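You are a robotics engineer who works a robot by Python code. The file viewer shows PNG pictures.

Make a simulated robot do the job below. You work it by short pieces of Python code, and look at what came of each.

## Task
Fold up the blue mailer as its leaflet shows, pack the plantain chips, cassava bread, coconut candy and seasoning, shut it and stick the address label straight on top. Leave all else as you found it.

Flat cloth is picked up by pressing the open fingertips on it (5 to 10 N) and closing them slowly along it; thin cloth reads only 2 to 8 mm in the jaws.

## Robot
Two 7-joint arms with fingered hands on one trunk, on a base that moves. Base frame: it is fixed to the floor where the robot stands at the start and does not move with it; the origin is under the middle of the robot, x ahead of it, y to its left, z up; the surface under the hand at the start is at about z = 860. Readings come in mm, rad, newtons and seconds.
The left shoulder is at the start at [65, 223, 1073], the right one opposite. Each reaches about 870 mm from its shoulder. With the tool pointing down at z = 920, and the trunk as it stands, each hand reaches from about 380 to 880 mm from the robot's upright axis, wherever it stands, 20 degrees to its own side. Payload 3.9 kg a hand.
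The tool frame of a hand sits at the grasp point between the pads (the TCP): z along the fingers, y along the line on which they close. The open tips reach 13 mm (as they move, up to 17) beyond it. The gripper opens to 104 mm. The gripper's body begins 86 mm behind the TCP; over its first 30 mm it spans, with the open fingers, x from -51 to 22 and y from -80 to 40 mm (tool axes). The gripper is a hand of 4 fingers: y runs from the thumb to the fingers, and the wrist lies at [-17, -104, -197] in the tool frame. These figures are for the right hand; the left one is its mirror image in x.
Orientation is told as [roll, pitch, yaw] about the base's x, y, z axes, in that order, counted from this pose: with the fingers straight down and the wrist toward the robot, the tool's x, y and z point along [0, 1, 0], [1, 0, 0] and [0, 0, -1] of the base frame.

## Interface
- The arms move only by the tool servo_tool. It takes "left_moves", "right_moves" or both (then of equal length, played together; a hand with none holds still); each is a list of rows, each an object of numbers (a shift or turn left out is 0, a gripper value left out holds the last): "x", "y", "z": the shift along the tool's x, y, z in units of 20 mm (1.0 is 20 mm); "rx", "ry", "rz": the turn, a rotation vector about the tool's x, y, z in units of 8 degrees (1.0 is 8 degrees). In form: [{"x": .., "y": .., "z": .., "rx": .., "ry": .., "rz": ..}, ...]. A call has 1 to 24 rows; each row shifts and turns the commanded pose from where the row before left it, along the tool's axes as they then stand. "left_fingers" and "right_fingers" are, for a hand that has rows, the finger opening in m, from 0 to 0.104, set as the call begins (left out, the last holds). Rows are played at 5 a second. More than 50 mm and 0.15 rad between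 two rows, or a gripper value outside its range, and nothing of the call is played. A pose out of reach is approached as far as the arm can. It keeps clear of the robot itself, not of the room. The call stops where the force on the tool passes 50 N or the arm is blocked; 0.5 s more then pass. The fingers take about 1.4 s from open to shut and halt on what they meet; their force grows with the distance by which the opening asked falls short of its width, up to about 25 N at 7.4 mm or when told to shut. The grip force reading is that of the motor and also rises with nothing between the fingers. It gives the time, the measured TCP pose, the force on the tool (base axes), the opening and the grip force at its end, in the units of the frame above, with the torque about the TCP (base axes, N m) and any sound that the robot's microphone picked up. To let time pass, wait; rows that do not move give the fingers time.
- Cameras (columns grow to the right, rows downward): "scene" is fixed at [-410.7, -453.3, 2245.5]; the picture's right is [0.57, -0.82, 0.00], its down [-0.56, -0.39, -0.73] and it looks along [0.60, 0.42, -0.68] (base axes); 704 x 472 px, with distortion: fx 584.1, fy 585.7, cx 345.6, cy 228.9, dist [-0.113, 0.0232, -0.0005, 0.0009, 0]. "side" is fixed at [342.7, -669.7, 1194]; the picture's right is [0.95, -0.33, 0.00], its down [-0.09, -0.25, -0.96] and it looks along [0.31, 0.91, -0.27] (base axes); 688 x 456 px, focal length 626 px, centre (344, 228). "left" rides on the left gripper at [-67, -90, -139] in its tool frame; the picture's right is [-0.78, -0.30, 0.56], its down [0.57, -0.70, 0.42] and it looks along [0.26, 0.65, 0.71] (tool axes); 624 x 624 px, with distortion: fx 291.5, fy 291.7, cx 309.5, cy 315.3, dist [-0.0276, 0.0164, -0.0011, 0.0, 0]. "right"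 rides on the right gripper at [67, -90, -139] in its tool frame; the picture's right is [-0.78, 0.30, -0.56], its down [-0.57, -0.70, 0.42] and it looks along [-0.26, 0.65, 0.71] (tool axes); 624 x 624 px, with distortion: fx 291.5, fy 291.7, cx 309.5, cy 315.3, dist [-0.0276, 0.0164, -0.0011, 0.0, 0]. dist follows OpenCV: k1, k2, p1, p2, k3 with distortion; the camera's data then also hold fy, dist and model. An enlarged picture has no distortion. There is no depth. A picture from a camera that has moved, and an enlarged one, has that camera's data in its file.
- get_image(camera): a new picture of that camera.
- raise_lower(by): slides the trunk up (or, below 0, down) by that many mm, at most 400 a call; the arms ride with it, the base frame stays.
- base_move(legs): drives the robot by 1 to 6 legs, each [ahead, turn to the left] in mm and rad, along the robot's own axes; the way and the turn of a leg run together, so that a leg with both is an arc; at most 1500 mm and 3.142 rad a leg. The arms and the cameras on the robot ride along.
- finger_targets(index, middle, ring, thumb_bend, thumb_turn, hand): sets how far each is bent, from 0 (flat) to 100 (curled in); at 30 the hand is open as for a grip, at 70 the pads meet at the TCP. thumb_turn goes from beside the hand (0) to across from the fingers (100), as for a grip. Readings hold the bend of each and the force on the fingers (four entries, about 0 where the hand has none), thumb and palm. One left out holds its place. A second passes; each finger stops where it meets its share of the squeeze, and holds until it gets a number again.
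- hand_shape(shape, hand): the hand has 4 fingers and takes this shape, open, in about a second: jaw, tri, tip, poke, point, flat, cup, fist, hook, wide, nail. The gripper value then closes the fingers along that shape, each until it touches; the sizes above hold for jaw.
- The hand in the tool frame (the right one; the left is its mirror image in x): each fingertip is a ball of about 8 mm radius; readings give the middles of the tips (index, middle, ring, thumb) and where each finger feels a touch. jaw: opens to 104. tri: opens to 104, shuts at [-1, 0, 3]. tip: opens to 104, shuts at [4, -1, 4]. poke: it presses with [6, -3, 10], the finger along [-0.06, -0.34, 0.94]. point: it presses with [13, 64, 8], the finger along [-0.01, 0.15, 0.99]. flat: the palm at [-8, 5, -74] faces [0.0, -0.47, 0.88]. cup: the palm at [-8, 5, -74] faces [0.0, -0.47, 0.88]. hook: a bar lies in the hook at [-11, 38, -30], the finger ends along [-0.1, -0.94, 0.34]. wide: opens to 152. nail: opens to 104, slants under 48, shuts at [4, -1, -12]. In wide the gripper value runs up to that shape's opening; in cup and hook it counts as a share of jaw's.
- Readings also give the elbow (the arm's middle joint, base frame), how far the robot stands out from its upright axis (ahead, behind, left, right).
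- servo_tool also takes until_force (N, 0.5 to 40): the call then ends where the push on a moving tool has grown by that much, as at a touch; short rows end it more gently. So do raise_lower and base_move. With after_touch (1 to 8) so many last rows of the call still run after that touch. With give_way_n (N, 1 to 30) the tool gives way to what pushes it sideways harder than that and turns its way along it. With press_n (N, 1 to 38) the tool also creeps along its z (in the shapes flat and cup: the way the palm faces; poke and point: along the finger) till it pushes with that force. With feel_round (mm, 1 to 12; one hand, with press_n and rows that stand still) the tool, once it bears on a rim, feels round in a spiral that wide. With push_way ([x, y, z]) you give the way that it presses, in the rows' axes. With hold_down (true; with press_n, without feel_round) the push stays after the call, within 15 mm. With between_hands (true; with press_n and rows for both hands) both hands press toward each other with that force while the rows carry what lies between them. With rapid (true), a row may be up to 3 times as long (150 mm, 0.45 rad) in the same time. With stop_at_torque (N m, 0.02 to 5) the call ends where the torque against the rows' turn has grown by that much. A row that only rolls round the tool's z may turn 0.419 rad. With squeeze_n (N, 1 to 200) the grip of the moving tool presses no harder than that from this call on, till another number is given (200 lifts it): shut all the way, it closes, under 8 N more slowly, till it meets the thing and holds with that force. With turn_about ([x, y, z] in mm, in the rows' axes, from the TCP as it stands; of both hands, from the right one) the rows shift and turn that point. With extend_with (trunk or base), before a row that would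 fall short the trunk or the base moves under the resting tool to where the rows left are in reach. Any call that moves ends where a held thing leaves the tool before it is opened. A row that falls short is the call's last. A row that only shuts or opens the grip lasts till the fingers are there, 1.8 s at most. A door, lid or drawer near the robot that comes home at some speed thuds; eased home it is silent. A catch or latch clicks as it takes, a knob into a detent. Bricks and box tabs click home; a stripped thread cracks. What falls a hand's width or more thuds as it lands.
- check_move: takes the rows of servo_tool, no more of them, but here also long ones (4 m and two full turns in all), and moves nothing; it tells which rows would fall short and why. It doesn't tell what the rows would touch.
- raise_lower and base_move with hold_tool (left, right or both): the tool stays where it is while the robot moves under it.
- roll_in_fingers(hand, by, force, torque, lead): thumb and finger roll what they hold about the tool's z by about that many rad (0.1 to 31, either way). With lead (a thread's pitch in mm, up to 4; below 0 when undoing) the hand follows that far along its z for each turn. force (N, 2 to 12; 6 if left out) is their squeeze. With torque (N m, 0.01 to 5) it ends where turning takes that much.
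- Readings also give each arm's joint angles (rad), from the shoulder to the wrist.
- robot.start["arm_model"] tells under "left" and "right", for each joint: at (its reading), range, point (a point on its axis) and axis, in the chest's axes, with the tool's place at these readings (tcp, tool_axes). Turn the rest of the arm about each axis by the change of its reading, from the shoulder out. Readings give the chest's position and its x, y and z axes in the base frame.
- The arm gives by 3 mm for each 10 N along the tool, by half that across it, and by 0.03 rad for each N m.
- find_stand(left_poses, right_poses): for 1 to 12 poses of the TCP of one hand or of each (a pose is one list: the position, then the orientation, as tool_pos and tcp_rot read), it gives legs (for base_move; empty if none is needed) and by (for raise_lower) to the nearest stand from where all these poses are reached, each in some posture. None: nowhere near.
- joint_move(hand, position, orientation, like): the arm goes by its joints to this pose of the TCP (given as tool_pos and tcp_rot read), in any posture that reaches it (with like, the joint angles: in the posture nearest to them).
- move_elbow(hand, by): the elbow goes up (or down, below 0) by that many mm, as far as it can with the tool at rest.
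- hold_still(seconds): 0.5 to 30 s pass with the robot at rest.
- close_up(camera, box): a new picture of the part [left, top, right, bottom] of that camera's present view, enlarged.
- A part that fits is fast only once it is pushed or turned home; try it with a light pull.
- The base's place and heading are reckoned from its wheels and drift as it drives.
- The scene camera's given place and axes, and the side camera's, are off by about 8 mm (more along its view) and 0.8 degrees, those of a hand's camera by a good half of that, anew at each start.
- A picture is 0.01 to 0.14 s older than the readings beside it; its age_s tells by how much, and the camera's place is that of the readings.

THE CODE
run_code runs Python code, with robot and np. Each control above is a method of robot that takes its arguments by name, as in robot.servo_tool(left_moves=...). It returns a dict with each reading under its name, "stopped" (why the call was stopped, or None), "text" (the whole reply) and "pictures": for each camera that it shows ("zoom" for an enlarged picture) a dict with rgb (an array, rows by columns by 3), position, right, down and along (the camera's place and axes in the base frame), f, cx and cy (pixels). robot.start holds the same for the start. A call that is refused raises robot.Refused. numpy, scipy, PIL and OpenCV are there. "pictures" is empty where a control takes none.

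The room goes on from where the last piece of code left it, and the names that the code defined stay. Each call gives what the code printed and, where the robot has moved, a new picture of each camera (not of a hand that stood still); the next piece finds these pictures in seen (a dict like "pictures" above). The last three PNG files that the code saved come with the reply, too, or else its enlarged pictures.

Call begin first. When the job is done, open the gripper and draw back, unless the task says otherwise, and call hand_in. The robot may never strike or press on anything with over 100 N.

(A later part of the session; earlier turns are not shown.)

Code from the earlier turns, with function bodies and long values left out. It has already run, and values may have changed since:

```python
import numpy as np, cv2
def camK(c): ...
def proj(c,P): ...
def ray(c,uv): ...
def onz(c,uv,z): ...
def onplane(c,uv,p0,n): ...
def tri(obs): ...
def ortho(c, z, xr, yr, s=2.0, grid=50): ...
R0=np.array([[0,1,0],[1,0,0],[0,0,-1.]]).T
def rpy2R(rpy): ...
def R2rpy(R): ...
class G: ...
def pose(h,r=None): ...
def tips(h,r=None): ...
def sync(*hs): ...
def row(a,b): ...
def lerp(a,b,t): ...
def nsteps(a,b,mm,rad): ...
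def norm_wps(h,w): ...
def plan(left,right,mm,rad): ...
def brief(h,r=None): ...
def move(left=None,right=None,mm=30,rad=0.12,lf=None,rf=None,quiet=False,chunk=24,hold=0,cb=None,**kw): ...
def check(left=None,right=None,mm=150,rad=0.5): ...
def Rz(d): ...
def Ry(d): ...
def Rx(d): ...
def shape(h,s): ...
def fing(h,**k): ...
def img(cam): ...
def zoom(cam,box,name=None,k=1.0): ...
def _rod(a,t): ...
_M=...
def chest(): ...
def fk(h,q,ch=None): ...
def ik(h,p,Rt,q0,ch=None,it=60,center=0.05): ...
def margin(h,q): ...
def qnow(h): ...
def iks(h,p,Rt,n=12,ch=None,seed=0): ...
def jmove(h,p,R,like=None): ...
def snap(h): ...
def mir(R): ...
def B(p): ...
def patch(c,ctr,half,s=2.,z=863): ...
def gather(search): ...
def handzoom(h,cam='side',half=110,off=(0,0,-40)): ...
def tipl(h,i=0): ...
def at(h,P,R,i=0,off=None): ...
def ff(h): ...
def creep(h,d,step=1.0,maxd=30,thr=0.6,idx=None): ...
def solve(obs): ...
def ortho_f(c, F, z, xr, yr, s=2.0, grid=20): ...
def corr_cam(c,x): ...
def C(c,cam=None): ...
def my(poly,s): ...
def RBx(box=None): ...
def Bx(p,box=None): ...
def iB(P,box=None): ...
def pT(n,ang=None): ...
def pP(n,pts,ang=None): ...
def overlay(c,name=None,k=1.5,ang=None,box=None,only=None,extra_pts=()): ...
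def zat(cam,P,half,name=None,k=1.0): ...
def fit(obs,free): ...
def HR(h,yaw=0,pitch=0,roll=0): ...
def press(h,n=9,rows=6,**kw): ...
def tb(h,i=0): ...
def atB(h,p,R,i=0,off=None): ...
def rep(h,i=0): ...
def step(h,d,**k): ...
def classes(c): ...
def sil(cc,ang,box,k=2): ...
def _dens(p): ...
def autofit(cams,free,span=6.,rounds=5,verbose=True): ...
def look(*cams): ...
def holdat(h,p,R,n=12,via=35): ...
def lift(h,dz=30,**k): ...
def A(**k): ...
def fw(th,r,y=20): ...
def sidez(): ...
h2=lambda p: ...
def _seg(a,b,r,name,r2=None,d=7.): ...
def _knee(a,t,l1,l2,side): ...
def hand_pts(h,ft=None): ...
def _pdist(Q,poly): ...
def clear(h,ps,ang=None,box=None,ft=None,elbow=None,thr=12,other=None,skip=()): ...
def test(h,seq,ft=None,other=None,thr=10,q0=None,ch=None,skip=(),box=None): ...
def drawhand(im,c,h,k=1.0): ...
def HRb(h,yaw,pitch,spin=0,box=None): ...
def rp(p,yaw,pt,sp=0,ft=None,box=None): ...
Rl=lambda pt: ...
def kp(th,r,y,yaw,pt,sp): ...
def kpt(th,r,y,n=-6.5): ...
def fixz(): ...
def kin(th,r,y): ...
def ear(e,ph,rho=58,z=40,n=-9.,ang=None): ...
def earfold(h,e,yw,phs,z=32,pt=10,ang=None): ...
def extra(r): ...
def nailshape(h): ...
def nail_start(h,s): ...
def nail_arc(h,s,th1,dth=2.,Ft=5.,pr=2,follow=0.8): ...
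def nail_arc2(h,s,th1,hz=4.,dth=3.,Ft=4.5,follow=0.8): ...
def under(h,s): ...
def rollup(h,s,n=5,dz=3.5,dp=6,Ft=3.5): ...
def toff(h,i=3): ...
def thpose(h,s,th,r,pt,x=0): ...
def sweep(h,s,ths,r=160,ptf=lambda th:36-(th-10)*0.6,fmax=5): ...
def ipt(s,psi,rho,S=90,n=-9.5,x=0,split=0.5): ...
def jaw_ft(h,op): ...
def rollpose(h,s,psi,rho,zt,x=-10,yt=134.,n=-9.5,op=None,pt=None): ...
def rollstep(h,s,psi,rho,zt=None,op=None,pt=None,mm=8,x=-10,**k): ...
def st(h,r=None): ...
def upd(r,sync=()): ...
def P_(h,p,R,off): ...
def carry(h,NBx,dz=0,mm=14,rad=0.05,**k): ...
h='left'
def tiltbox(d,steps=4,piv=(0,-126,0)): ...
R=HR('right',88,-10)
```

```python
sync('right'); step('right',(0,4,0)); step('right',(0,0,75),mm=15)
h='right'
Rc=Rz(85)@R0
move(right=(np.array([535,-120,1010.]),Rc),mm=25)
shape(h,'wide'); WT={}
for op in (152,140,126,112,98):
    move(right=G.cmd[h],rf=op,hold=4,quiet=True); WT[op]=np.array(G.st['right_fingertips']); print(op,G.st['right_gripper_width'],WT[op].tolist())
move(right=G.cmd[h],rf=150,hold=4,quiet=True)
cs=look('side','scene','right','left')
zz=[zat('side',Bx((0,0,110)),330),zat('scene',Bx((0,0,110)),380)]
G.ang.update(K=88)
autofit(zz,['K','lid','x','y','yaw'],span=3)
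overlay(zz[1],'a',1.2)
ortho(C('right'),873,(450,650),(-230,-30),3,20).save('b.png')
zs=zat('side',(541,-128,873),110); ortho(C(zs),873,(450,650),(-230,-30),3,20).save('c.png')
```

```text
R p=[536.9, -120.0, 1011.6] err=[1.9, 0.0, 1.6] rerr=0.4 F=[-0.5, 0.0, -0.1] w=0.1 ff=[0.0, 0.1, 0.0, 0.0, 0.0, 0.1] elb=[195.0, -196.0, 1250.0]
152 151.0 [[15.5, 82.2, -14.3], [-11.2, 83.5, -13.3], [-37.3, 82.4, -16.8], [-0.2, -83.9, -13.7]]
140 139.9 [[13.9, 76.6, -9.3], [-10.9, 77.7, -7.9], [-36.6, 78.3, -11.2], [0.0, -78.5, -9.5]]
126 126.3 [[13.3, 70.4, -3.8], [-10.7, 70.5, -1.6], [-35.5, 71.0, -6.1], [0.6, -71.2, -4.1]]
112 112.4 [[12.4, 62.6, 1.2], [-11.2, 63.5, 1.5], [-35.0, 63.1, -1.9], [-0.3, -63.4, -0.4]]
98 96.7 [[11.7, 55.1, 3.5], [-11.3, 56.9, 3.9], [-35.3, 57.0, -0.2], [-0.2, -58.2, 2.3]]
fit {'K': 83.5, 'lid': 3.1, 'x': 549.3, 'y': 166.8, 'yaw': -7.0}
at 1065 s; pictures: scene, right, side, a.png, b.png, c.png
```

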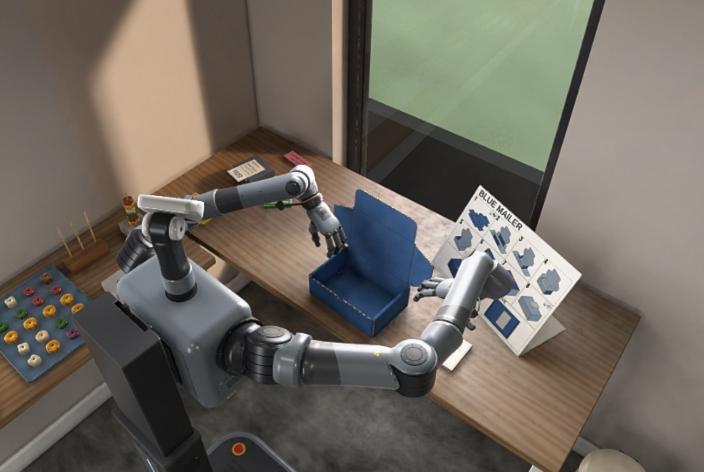

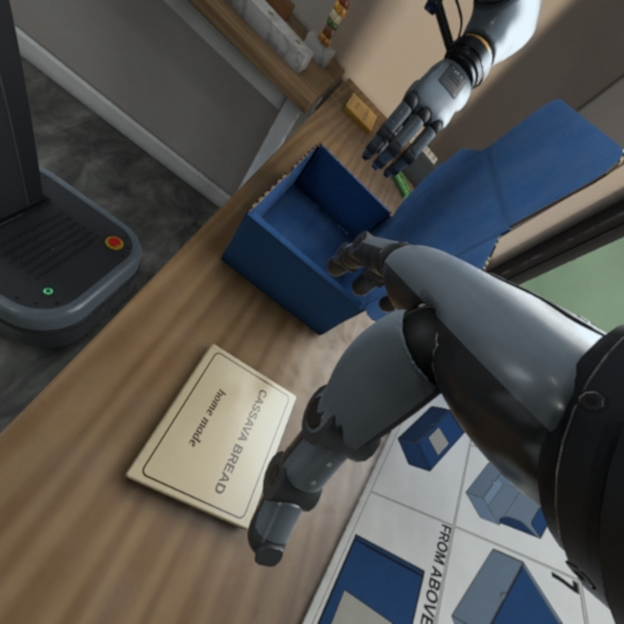

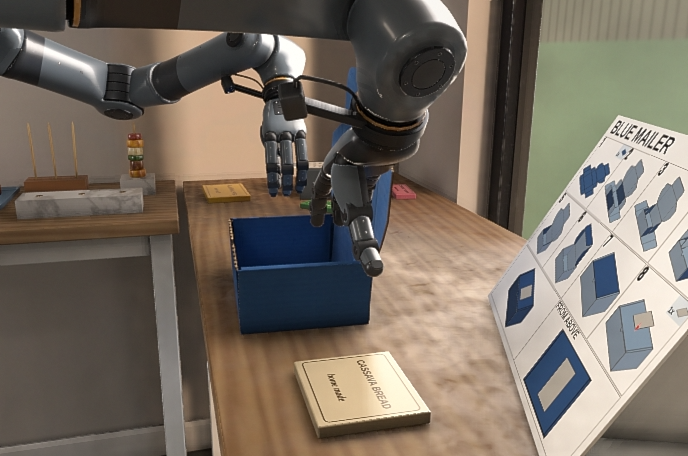

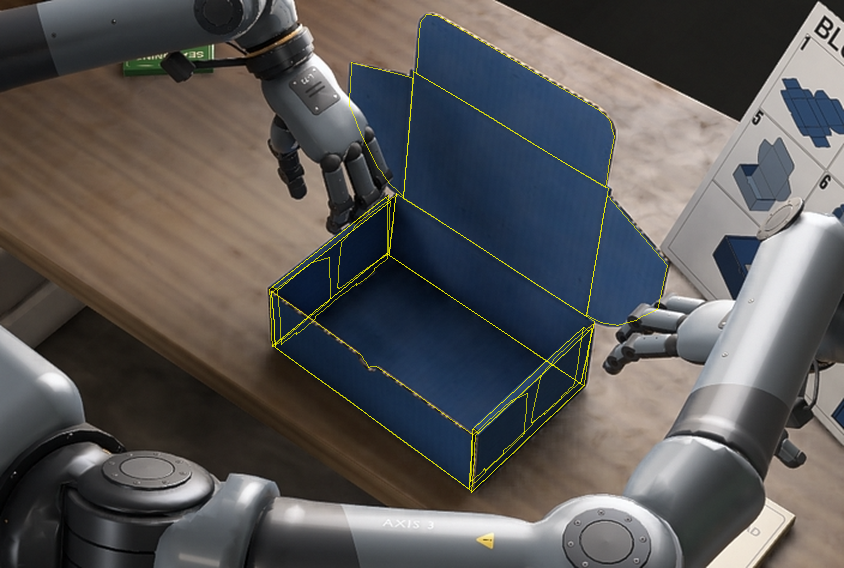

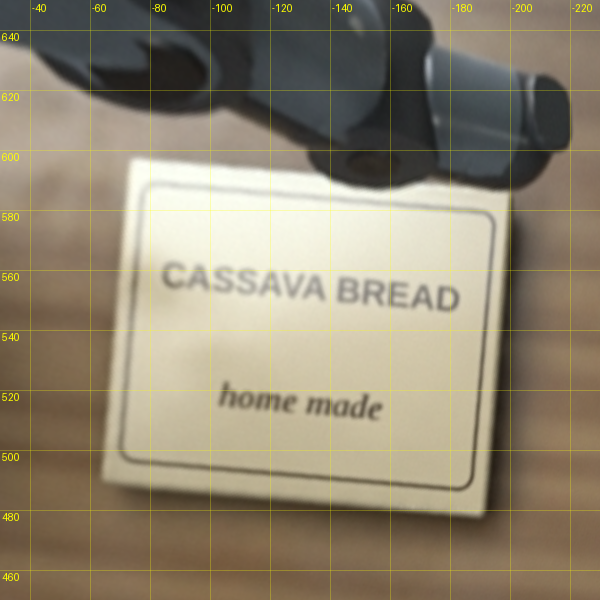

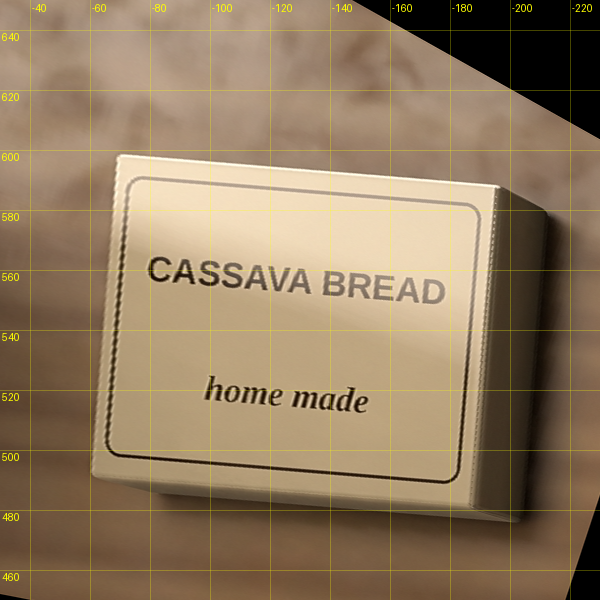

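```python
G.ang.update(K=85,lid=1.5)
Rc=Rz(85.2)@Ry(-1.0)@R0
pc=np.array([534.5,-131.7,0])
move(right=(pc+[0,0,905],Rc),mm=20,rf=140)
move(right=(pc+[0,0,875],Rc),mm=7,quiet=True); print(np.round(tips(h),1).tolist(),ff(h))
F0=np.array(upd(robot.hold_still(seconds=1))['right_mean force']); print(F0)
if ff(h).max()<0.4:
    creep(h,[0,0,-1],1.2,18,0.5); print(np.round(tips(h),1).tolist(),ff(h),pose(h)[0])
cs=look('side','right'); z=zat('side',(538,-132,873),100,'a')
```

```text
R p=[536.9, -131.9, 906.4] err=[2.4, -0.2, 1.4] rerr=0.2 F=[0.3, 0.0, -0.2] w=140.1 ff=[0.1, 0.1, 0.0, 0.0, 0.0, 0.0] elb=[213.0, -182.0, 1205.0]
[[528.8, -53.5, 886.1], [553.8, -54.3, 884.8], [579.0, -55.9, 888.7], [529.4, -208.6, 884.8]] [0.1 0.  0.  0.1 0.1 0.1]
[0.09 0.2  0.02]
[[527.2, -54.8, 872.7], [552.2, -55.6, 871.4], [577.4, -57.2, 875.3], [528.1, -209.4, 871.5]] [0.  0.1 0.1 0.1 0.5 0. ] [ 534.5 -131.9  862.3]
at 1074 s; pictures: scene, right, side, a.png
```

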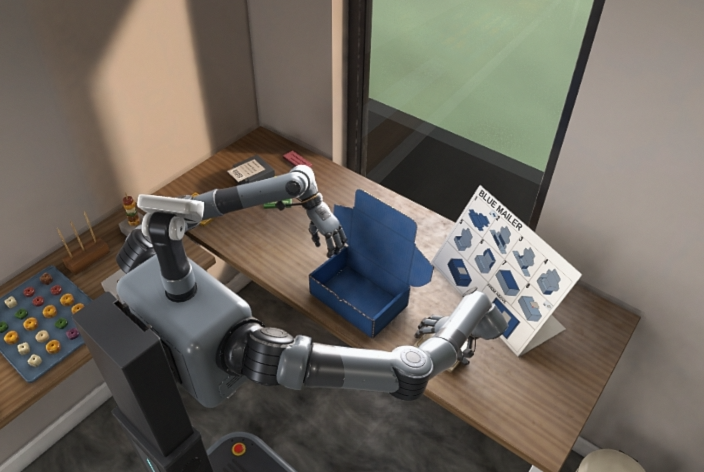

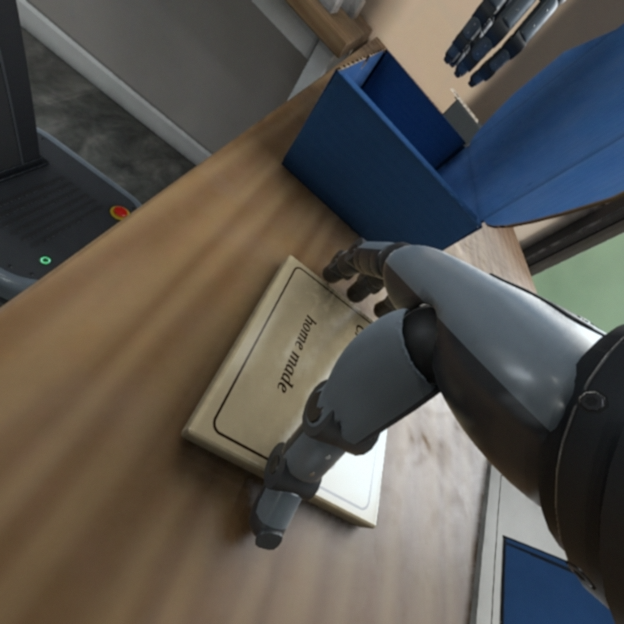

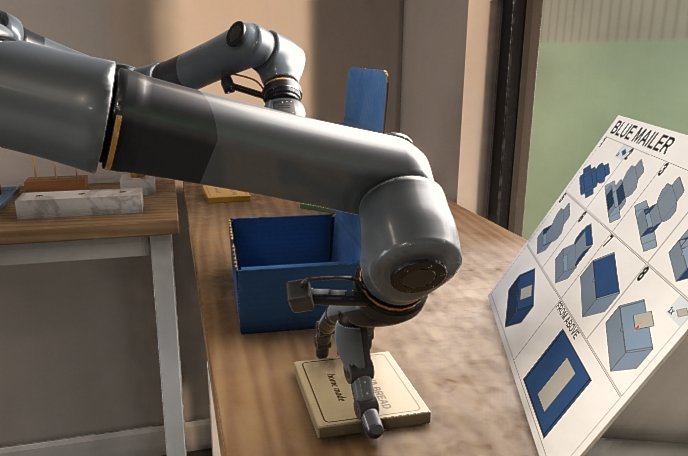

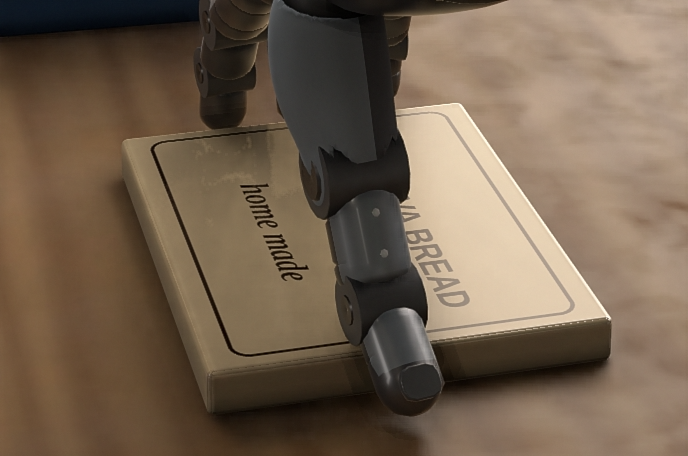

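```python
def toffs(h):
    p,R=pose(h); T=G.st.get(h+'_touch') or [None]*4
    return [None if t is None else np.round(R@(np.array(t)-tipl(h,i)),1).tolist() for i,t in enumerate(T)]
print(toffs(h))
move(right=(G.cmd[h][0]+[0,0,4.5],None),quiet=True)
move(right=G.cmd[h],rf=110,hold=8,quiet=True,squeeze_n=10)
print(G.st['right_gripper_width'],np.round(tips(h),1).tolist(),ff(h),toffs(h),G.st['right_mean force'])
z=zat('side',(538,-132,873),100,'a')
```

```text
[None, None, None, [0.3, 13.6, 1.0]]
127.6 [[527.2, -63.0, 874.2], [551.9, -62.9, 872.6], [576.1, -66.6, 876.1], [528.6, -204.9, 873.0]] [5.  2.3 1.1 0.  7.5 0.1] [[-0.2, -4.5, -0.7], [-1.0, -7.4, 0.3], [-0.8, -5.9, -2.2], [0.3, 7.4, -0.4]] [0.1, 0.78, 2.39]
at 1078 s; pictures: scene, right, side, a.png
```

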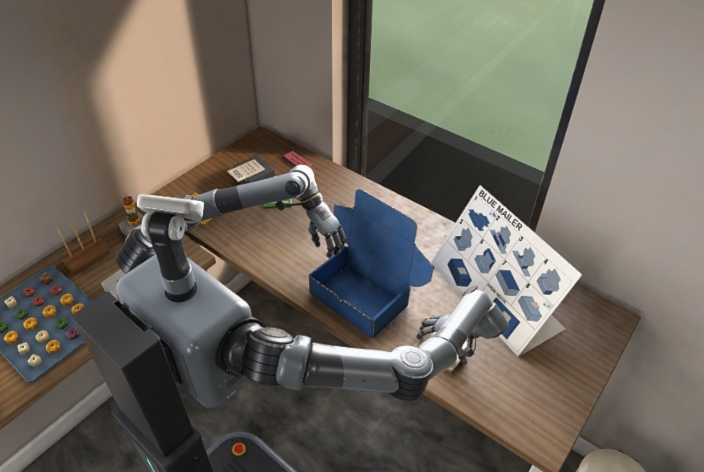

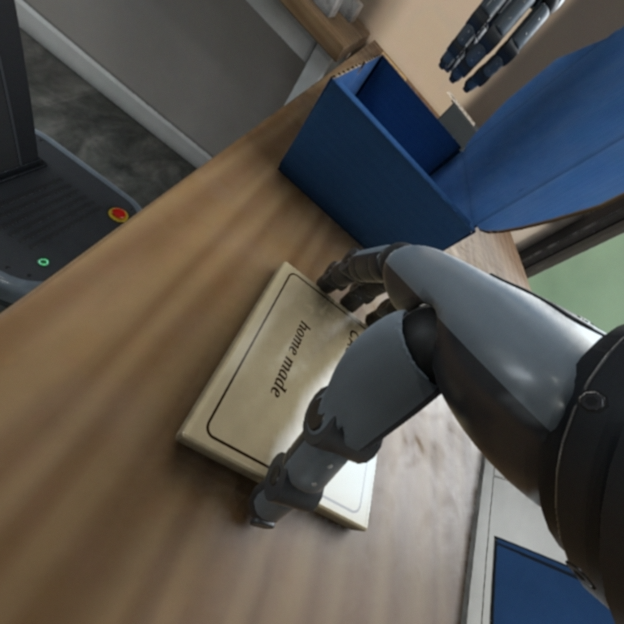

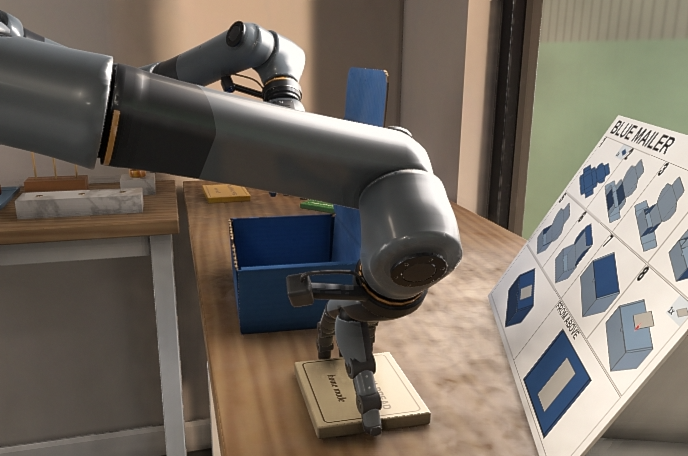

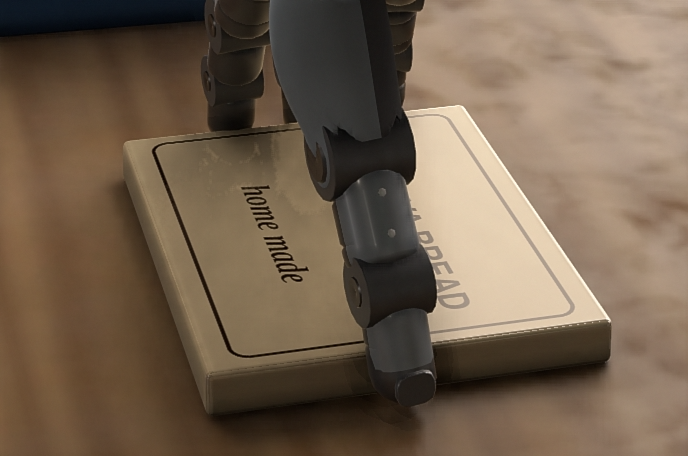

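```python
move(right=G.cmd[h],rf=133,hold=3,quiet=True)
move(right=(G.cmd[h][0]+[0,0,-3.5],None),hold=1,quiet=True); print(np.round(tips(h),1).tolist(),ff(h),toffs(h))
move(right=G.cmd[h],rf=110,hold=8,quiet=True,squeeze_n=12)
print(G.st['right_gripper_width'],np.round(tips(h),1).tolist(),ff(h),toffs(h),G.st['right_mean force'])
move(right=(G.cmd[h][0]+[0,0,15],None),mm=4,quiet=True); upd(robot.hold_still(seconds=1.5))
print(G.st['right_gripper_width'],np.round(tips(h),1).tolist(),ff(h),toffs(h),G.st['right_mean force'])
z=zat('side',(538,-132,880),100,'a')
```

```text
[[526.4, -60.4, 873.7], [551.6, -62.7, 871.4], [576.5, -63.9, 874.8], [528.0, -207.3, 870.2]] [0.7 0.4 0.  0.  1.9 0.1] [[0.3, -7.2, 0.4], None, None, [0.8, 8.5, 2.8]]
129.1 [[527.2, -61.9, 871.8], [551.9, -63.4, 870.1], [576.8, -66.4, 872.6], [528.4, -205.2, 867.8]] [ 5.6  2.1  2.5  0.1 10.8  0. ] [[-1.5, -6.0, 2.6], [-0.9, -6.7, 0.5], [-0.4, -5.7, 0.6], [-0.0, 8.3, 4.6]] [-0.07, -0.31, 2.84]
130.7 [[525.2, -61.5, 885.1], [550.5, -62.3, 883.1], [575.1, -66.2, 886.6], [528.8, -204.9, 881.5]] [4.7 2.4 2.  0.  8.4 0. ] [[-0.0, -5.3, 0.8], [-0.9, -7.0, 0.2], [0.1, -5.3, -0.7], [0.2, 7.2, 3.4]] [0.0, 0.05, -0.94]
at 1085 s; pictures: scene, right, side, a.png
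```

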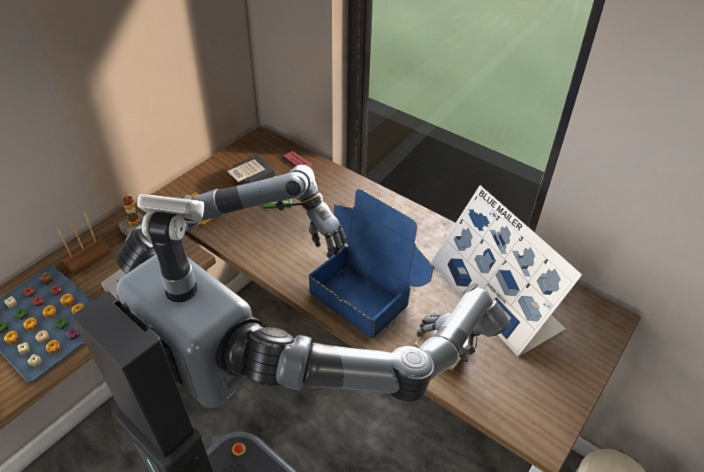

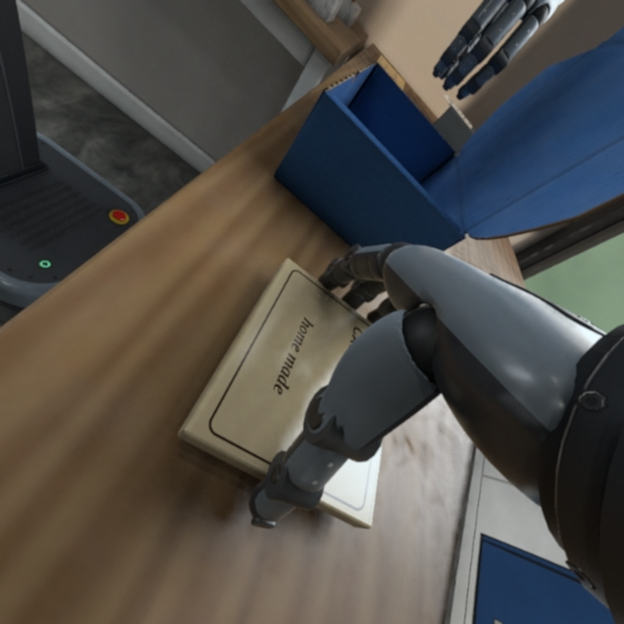

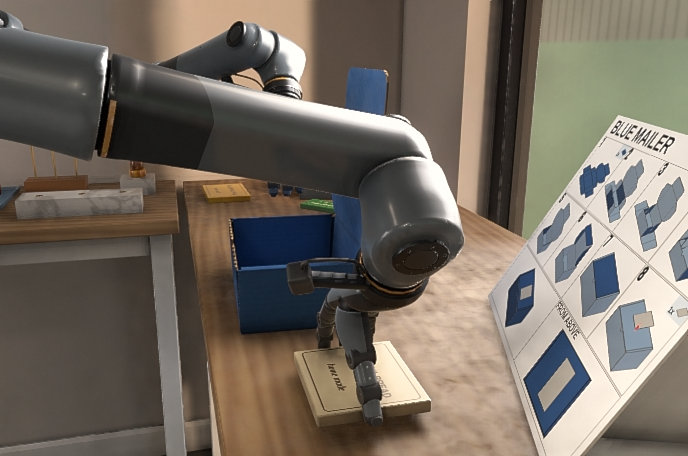

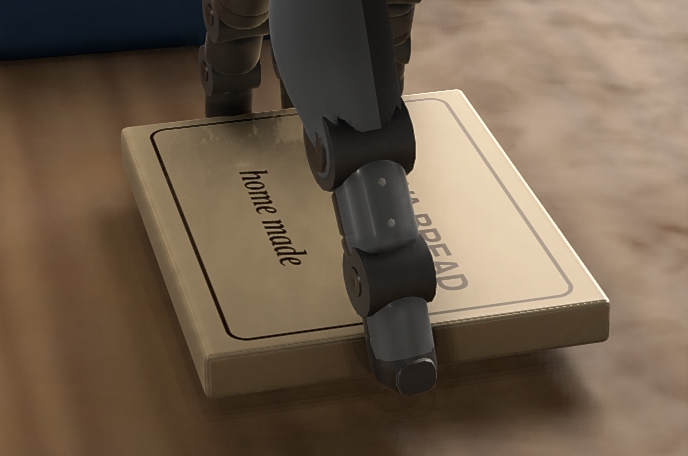

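```python
step('left',(0,170,70),mm=25)
upd(robot.hold_still(seconds=3))
print(G.st['right_gripper_width'],np.round(tips(h),1).tolist(),ff(h),toffs(h),G.st['right_mean force'])
zs=zat('side',(538,-132,880),100,'a')
Rp=Rz(G.box['yaw']+90)@Ry(-1.0)@R0
test(h,[((Bx((0,0,z)),Rp),G.ang,str(z)) for z in (120,80,40,8)]+[((Bx((0,-130,120)),Rp),G.ang,'via')],thr=20,skip=('desk','base'))
```

```text
130.0 [[525.2, -61.1, 884.9], [550.5, -61.9, 882.9], [576.0, -64.7, 886.0], [528.4, -203.9, 880.8]] [6.  2.5 1.5 0.1 9.2 0. ] [[0.4, -4.6, 1.5], [-0.5, -7.0, -0.4], [-1.8, -5.6, 0.2], [0.6, 8.1, 2.9]] [-0.03, -0.02, -0.88]
120 m0.77(j4) 
80 m0.81(j4) 
40 m0.86(j4) 
8 m0.91(j6) 
via m0.70(j6)
at 1091 s; pictures: scene, left, side, a.png
```

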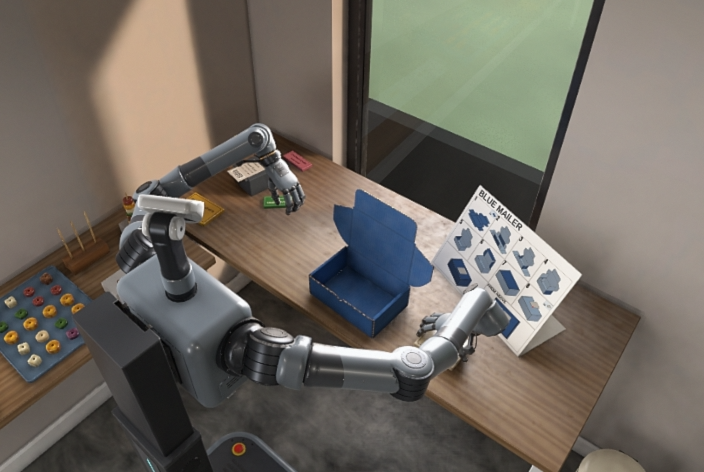

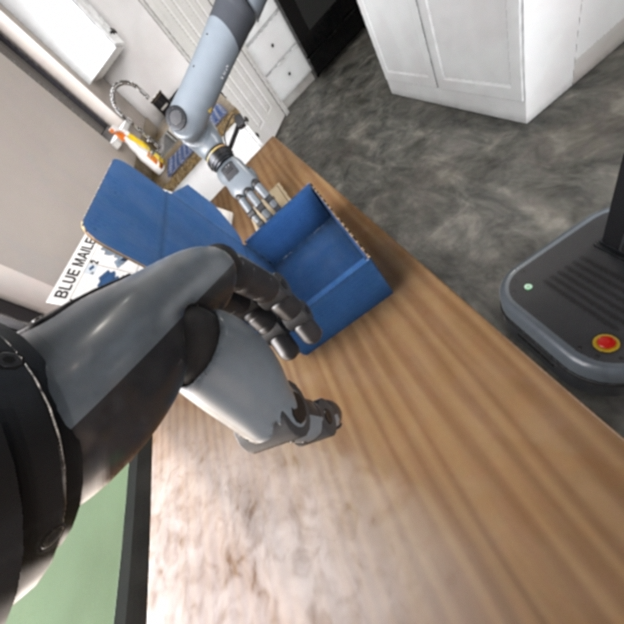

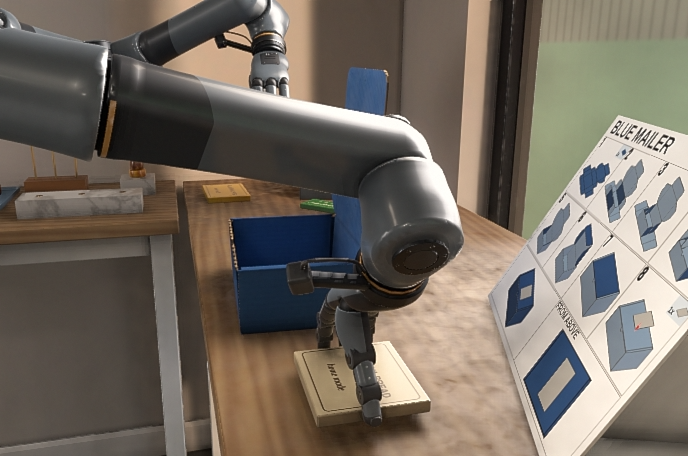

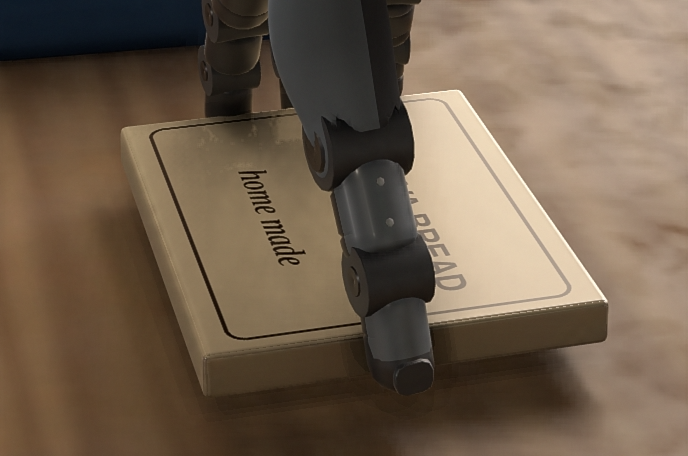

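```python
p0=G.cmd[h][0]; b0=iB(p0); print(b0)
move(right=[(Bx((b0[0],b0[1],120)),Rp),(Bx((-12,-200,120)),Rp),(Bx((-12,-2,120)),Rp),(Bx((2,-2,110)),Rp)],mm=14,quiet=True); st(h)
if ff(h)[4]>4:
    move(right=(Bx((2,-2,18)),Rp),mm=9,quiet=True); st(h)
cs=look('right','scene'); z=zat('scene',Bx((0,0,40)),170,'a')
```

```text
[  21.51484498 -298.10440161   19.        ]
  **  1095.1 {'stopped in row 19 (right hand)': 'the held thing left the tool; the commanded pose is now the measured one'} []
w 111.6 f [-2.7, -116.8, 118.3] th [-13.5, -243.9, 119.6] [0.1, 0.1, 0.0, 0.0, 0.0, 0.0] [-0.6, 0.5, -0.3] ['stopped in row 19 (right hand): the held thing left the tool; the commanded pose is now the measured one'] stopped in row 19 (right hand): the held thing left the tool; the commanded pose is now the measured one
at 1095 s; pictures: scene, right, side, a.png
```

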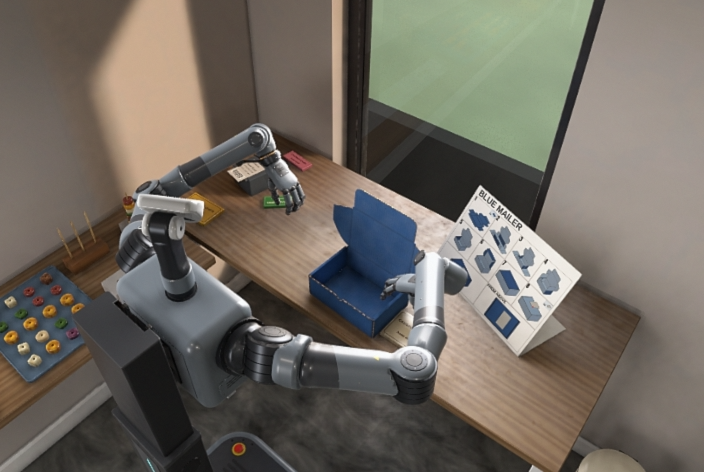

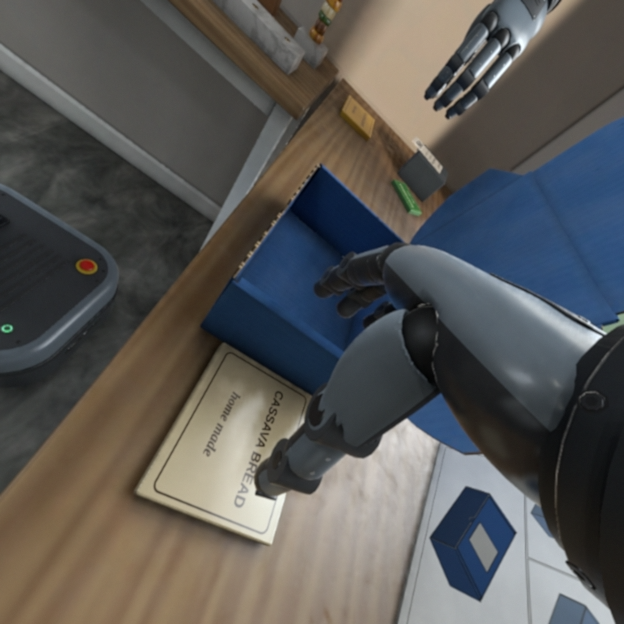

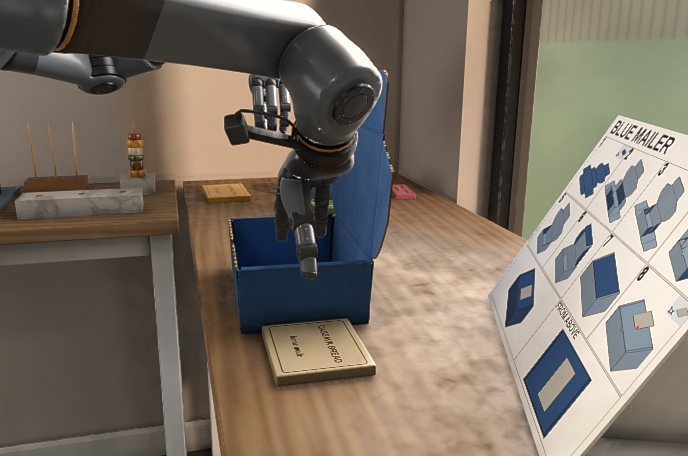

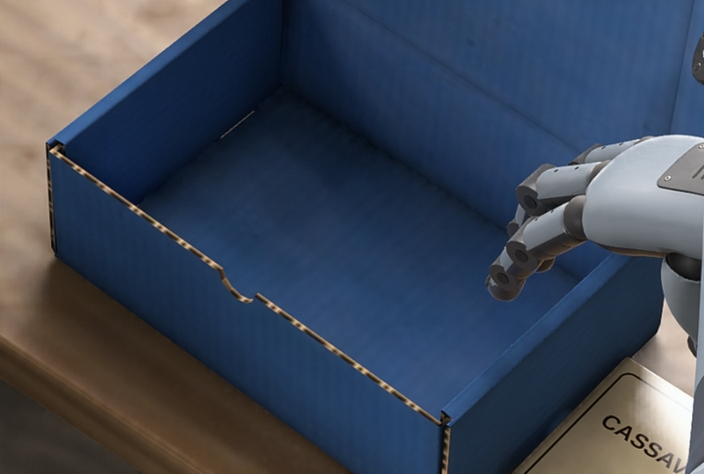

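```python
G.mishaps=['cassava bread slipped from the grip and fell ~11 cm onto the desk (t=1095), landed flat']
sync('right'); step('right',(0,-10,25),mm=15)
cs=look('side','scene','right')
zz=[zat('side',Bx((0,0,110)),330),zat('scene',Bx((0,0,110)),380)]
autofit(zz,['K','lid','x','y','yaw'],span=3)
ortho(C('right'),873,(430,630),(-130,70),3,20).save('b.png')
zs=zat('side',(520,-30,873),110); ortho(C(zs),873,(430,630),(-130,70),3,20).save('c.png')
print(qnow('right'),_M['right']['rg'].T)
test('right',[((np.array([515,-30,z]),Rz(yw)@R0),G.ang,f'{yw} {z}') for yw,z in ((70,980),(50,980),(30,980),(10,980),(-8,980),(-8,920),(-8,868))],thr=15,skip=('cass','desk'))
```

```text
fit {'K': 85.0, 'lid': 0.8, 'x': 549.7, 'y': 167.9, 'yaw': -6.6}
[ 1.08   1.405 -1.063  1.719  2.215 -1.171 -1.138] [[-1.15192 -0.40143 -2.56563  0.03491 -2.86234 -2.00713 -3.00197]
 [ 2.96706  2.56563  2.56563  2.51327  2.86234  2.00713  3.00197]]
70 980 m0.71(j4) 
50 980 m0.55(j4) 
30 980 m0.41(j4) WR/ringM:14 WR/ringD:15
10 980 m0.33(j4) 
-8 980 m0.30(j4) 
-8 920 m0.37(j4) 
-8 868 m0.47(j4)
at 1096 s; pictures: scene, right, side, b.png, c.png
```

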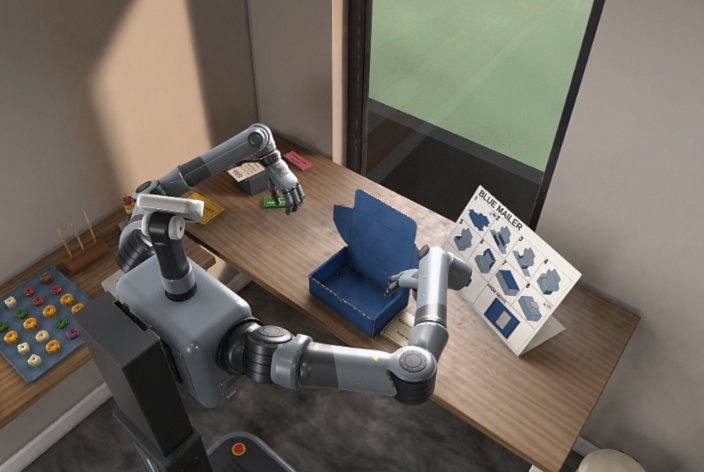

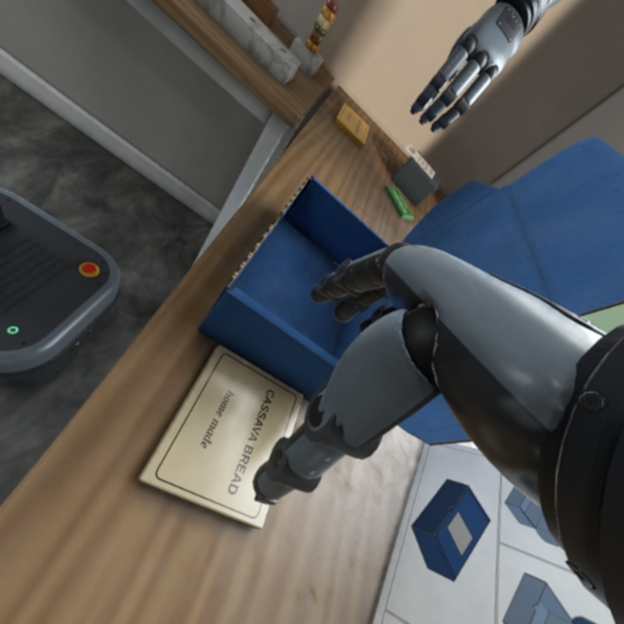

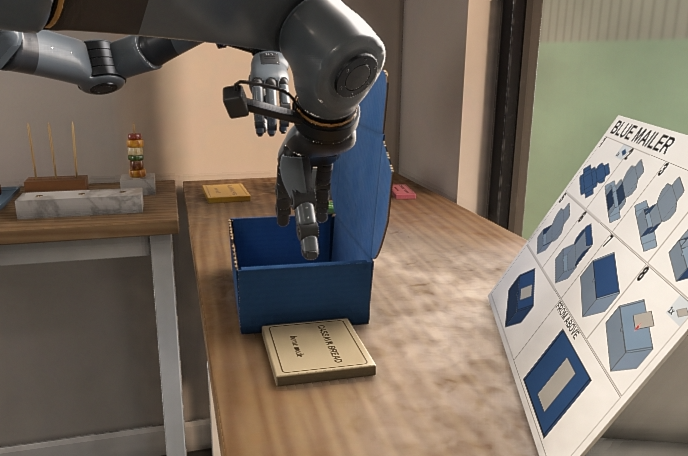

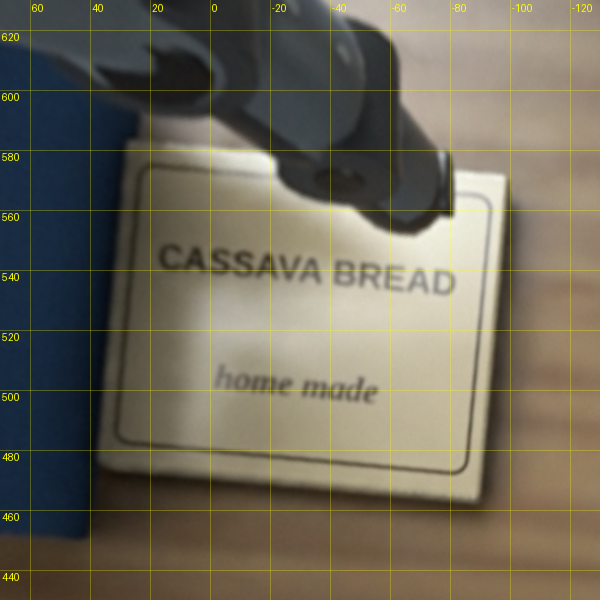

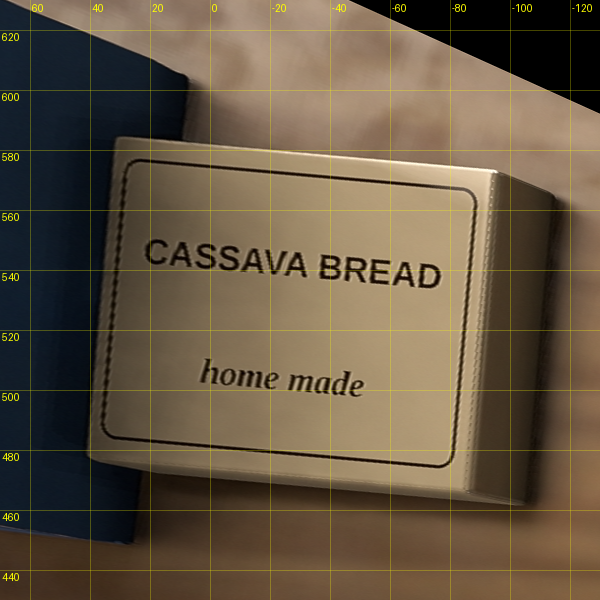

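```python
move(right=[(np.array([505,-70,990.]),Rz(80)@R0)],mm=20,rf=120,quiet=True)
move(right=[(np.array([515,-70,975.]),Rz(40)@R0),(np.array([523,-50,960.]),Rz(-5)@R0)],mm=20,rad=0.1); print(qnow(h))
Rc=Rz(-5)@Ry(-0.7)@R0; pc=np.array([523.3,-27.5,0])
if not G.st['stopped']:
    move(right=(pc+[0,0,900],Rc),mm=15)
    cs=look('right'); ortho(C('right'),873,(430,630),(-130,70),3,20).save('b.png')
    print(np.round(tips(h),1).tolist())
    zs=zat('side',(523,-30,880),110,'a')
```

```text
R p=[523.5, -48.1, 961.2] err=[0.5, 1.9, 1.2] rerr=0.3 F=[-0.5, 0.1, 0.2] w=118.8 ff=[0.0, 0.0, 0.0, 0.1, 0.0, 0.0] elb=[123.0, -221.0, 1257.0]
[ 0.935  1.581 -1.286  2.182  0.784 -0.82   1.211]
R p=[523.2, -26.4, 899.5] err=[-0.1, 1.1, -0.5] rerr=0.3 F=[-0.3, -0.5, 0.3] w=118.8 ff=[0.1, 0.0, 0.0, 0.1, 0.0, 0.1] elb=[145.0, -216.0, 1216.0]
[[592.1, -19.8, 902.2], [589.0, -42.7, 900.3], [586.8, -67.8, 903.9], [455.3, -20.7, 901.8]]
at 1102 s; pictures: scene, right, side, b.png, a.png
```

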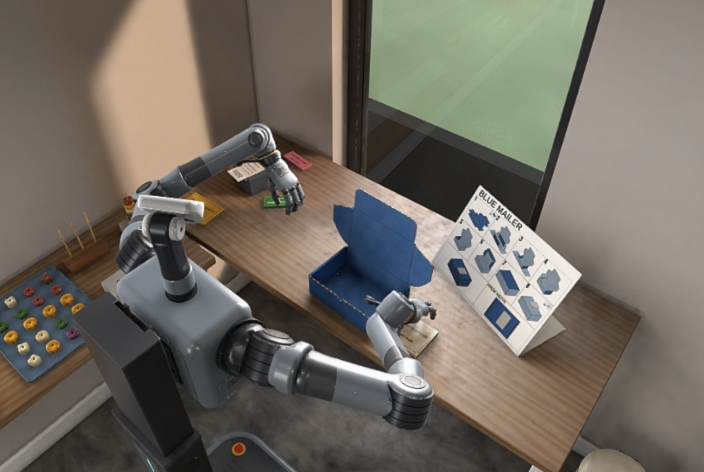

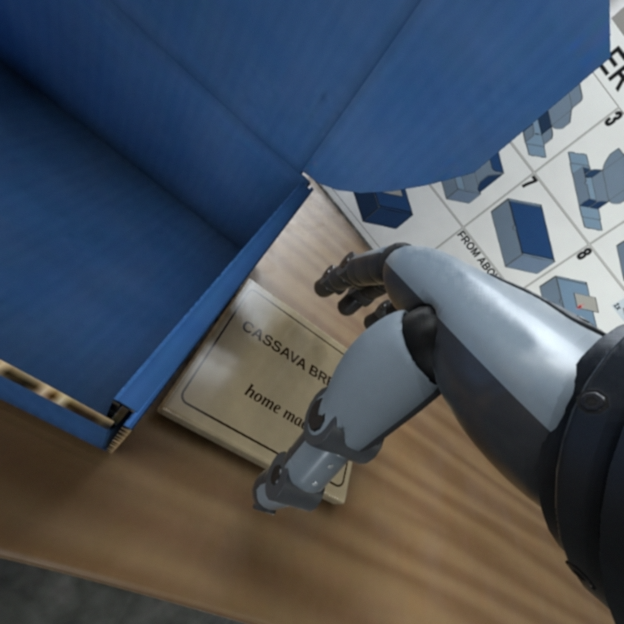

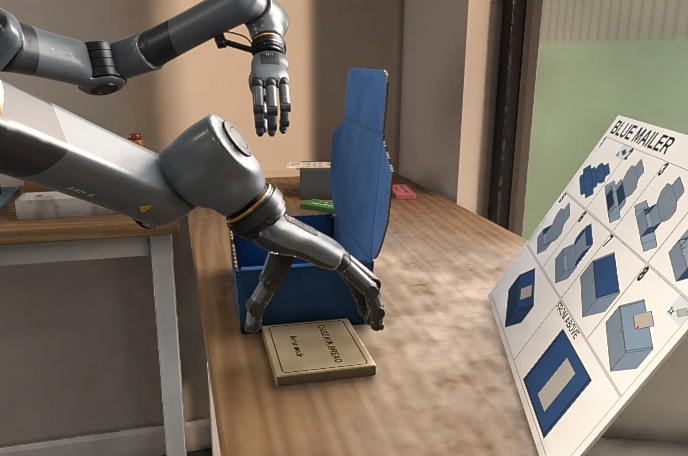

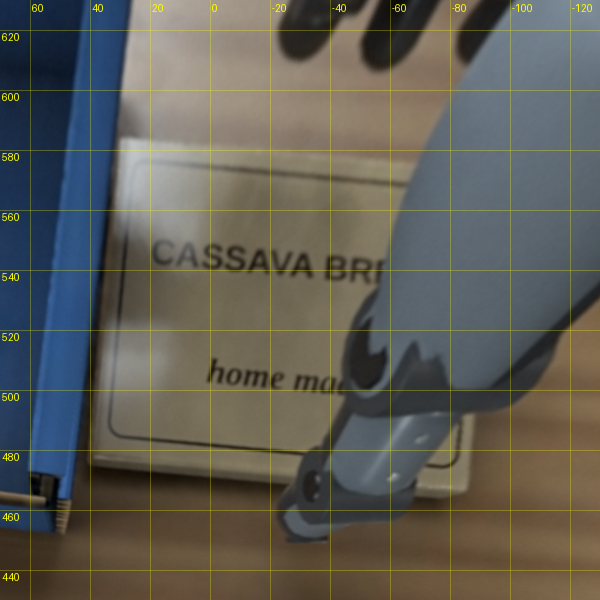

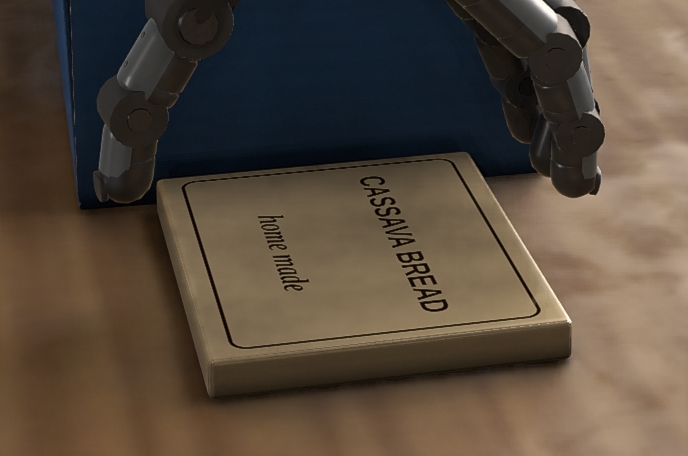

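```python
pc=np.array([524.3,-26.5,0])
move(right=(pc+[0,0,874],Rc),mm=7,quiet=True); print(np.round(tips(h),1).tolist(),ff(h))
move(right=(pc+[0,0,870],Rc),mm=3,quiet=True); print(np.round(tips(h),1).tolist(),ff(h))
move(right=G.cmd[h],rf=90,hold=8,quiet=True,squeeze_n=15)
def gs(h): print(G.st[h+'_gripper_width'],np.round(tips(h)[:,2],1).tolist(),ff(h).tolist(),toffs(h),G.st.get(h+'_mean force'),G.st['stopped'] or '')
gs(h)
move(right=(G.cmd[h][0]+[0,-4,10],None),mm=4,quiet=True); upd(robot.hold_still(seconds=1.5)); gs(h)
p0=G.cmd[h][0].copy()
move(right=[(p0+[0,-25,0],None),(p0+[15,-25,4],None),(p0+[-10,-25,0],None),(p0+[0,-5,0],None)]*2,mm=14,quiet=True); upd(robot.hold_still(seconds=3)); gs(h)
zs=zat('side',(523,-30,880),110,'a')
```

```text
[[593.1, -17.8, 877.1], [590.0, -40.7, 875.2], [587.8, -65.8, 878.7], [456.3, -18.7, 876.7]] [0. 0. 0. 0. 0. 0.]
[[593.2, -18.7, 871.0], [590.1, -41.6, 869.1], [587.9, -66.7, 872.7], [456.4, -19.6, 870.6]] [0.  0.  0.  0.  0.  0.1]
97.3 [871.3, 870.1, 872.7, 870.7] [12.9, 2.5, 3.3, 0.0, 20.6, 0.0] [[-5.5, 0.9, 2.9], [-6.6, 1.3, -0.7], [-5.4, 0.8, 1.3], [5.8, -0.8, 2.8]] [-0.84, 0.02, 3.27] 
97.2 [878.8, 877.4, 880.6, 877.9] [9.5, 3.1, 2.8, 0.1, 16.1, 0.1] [[-5.4, -0.4, -0.7], [-6.9, 0.5, -0.5], [-6.4, 0.7, 1.2], [6.5, -0.4, 2.4]] [-0.09, 0.15, -1.01] 
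96.6 [879.0, 878.3, 882.7, 878.8] [9.7, 4.1, 2.8, 0.0, 16.3, 0.0] [[-4.4, 0.3, -1.5], [-6.8, 0.6, -0.2], [-6.0, 1.6, -0.6], [6.2, -0.7, 2.3]] [0.09, -0.04, -0.29]
at 1116 s; pictures: scene, right, side, a.png
```

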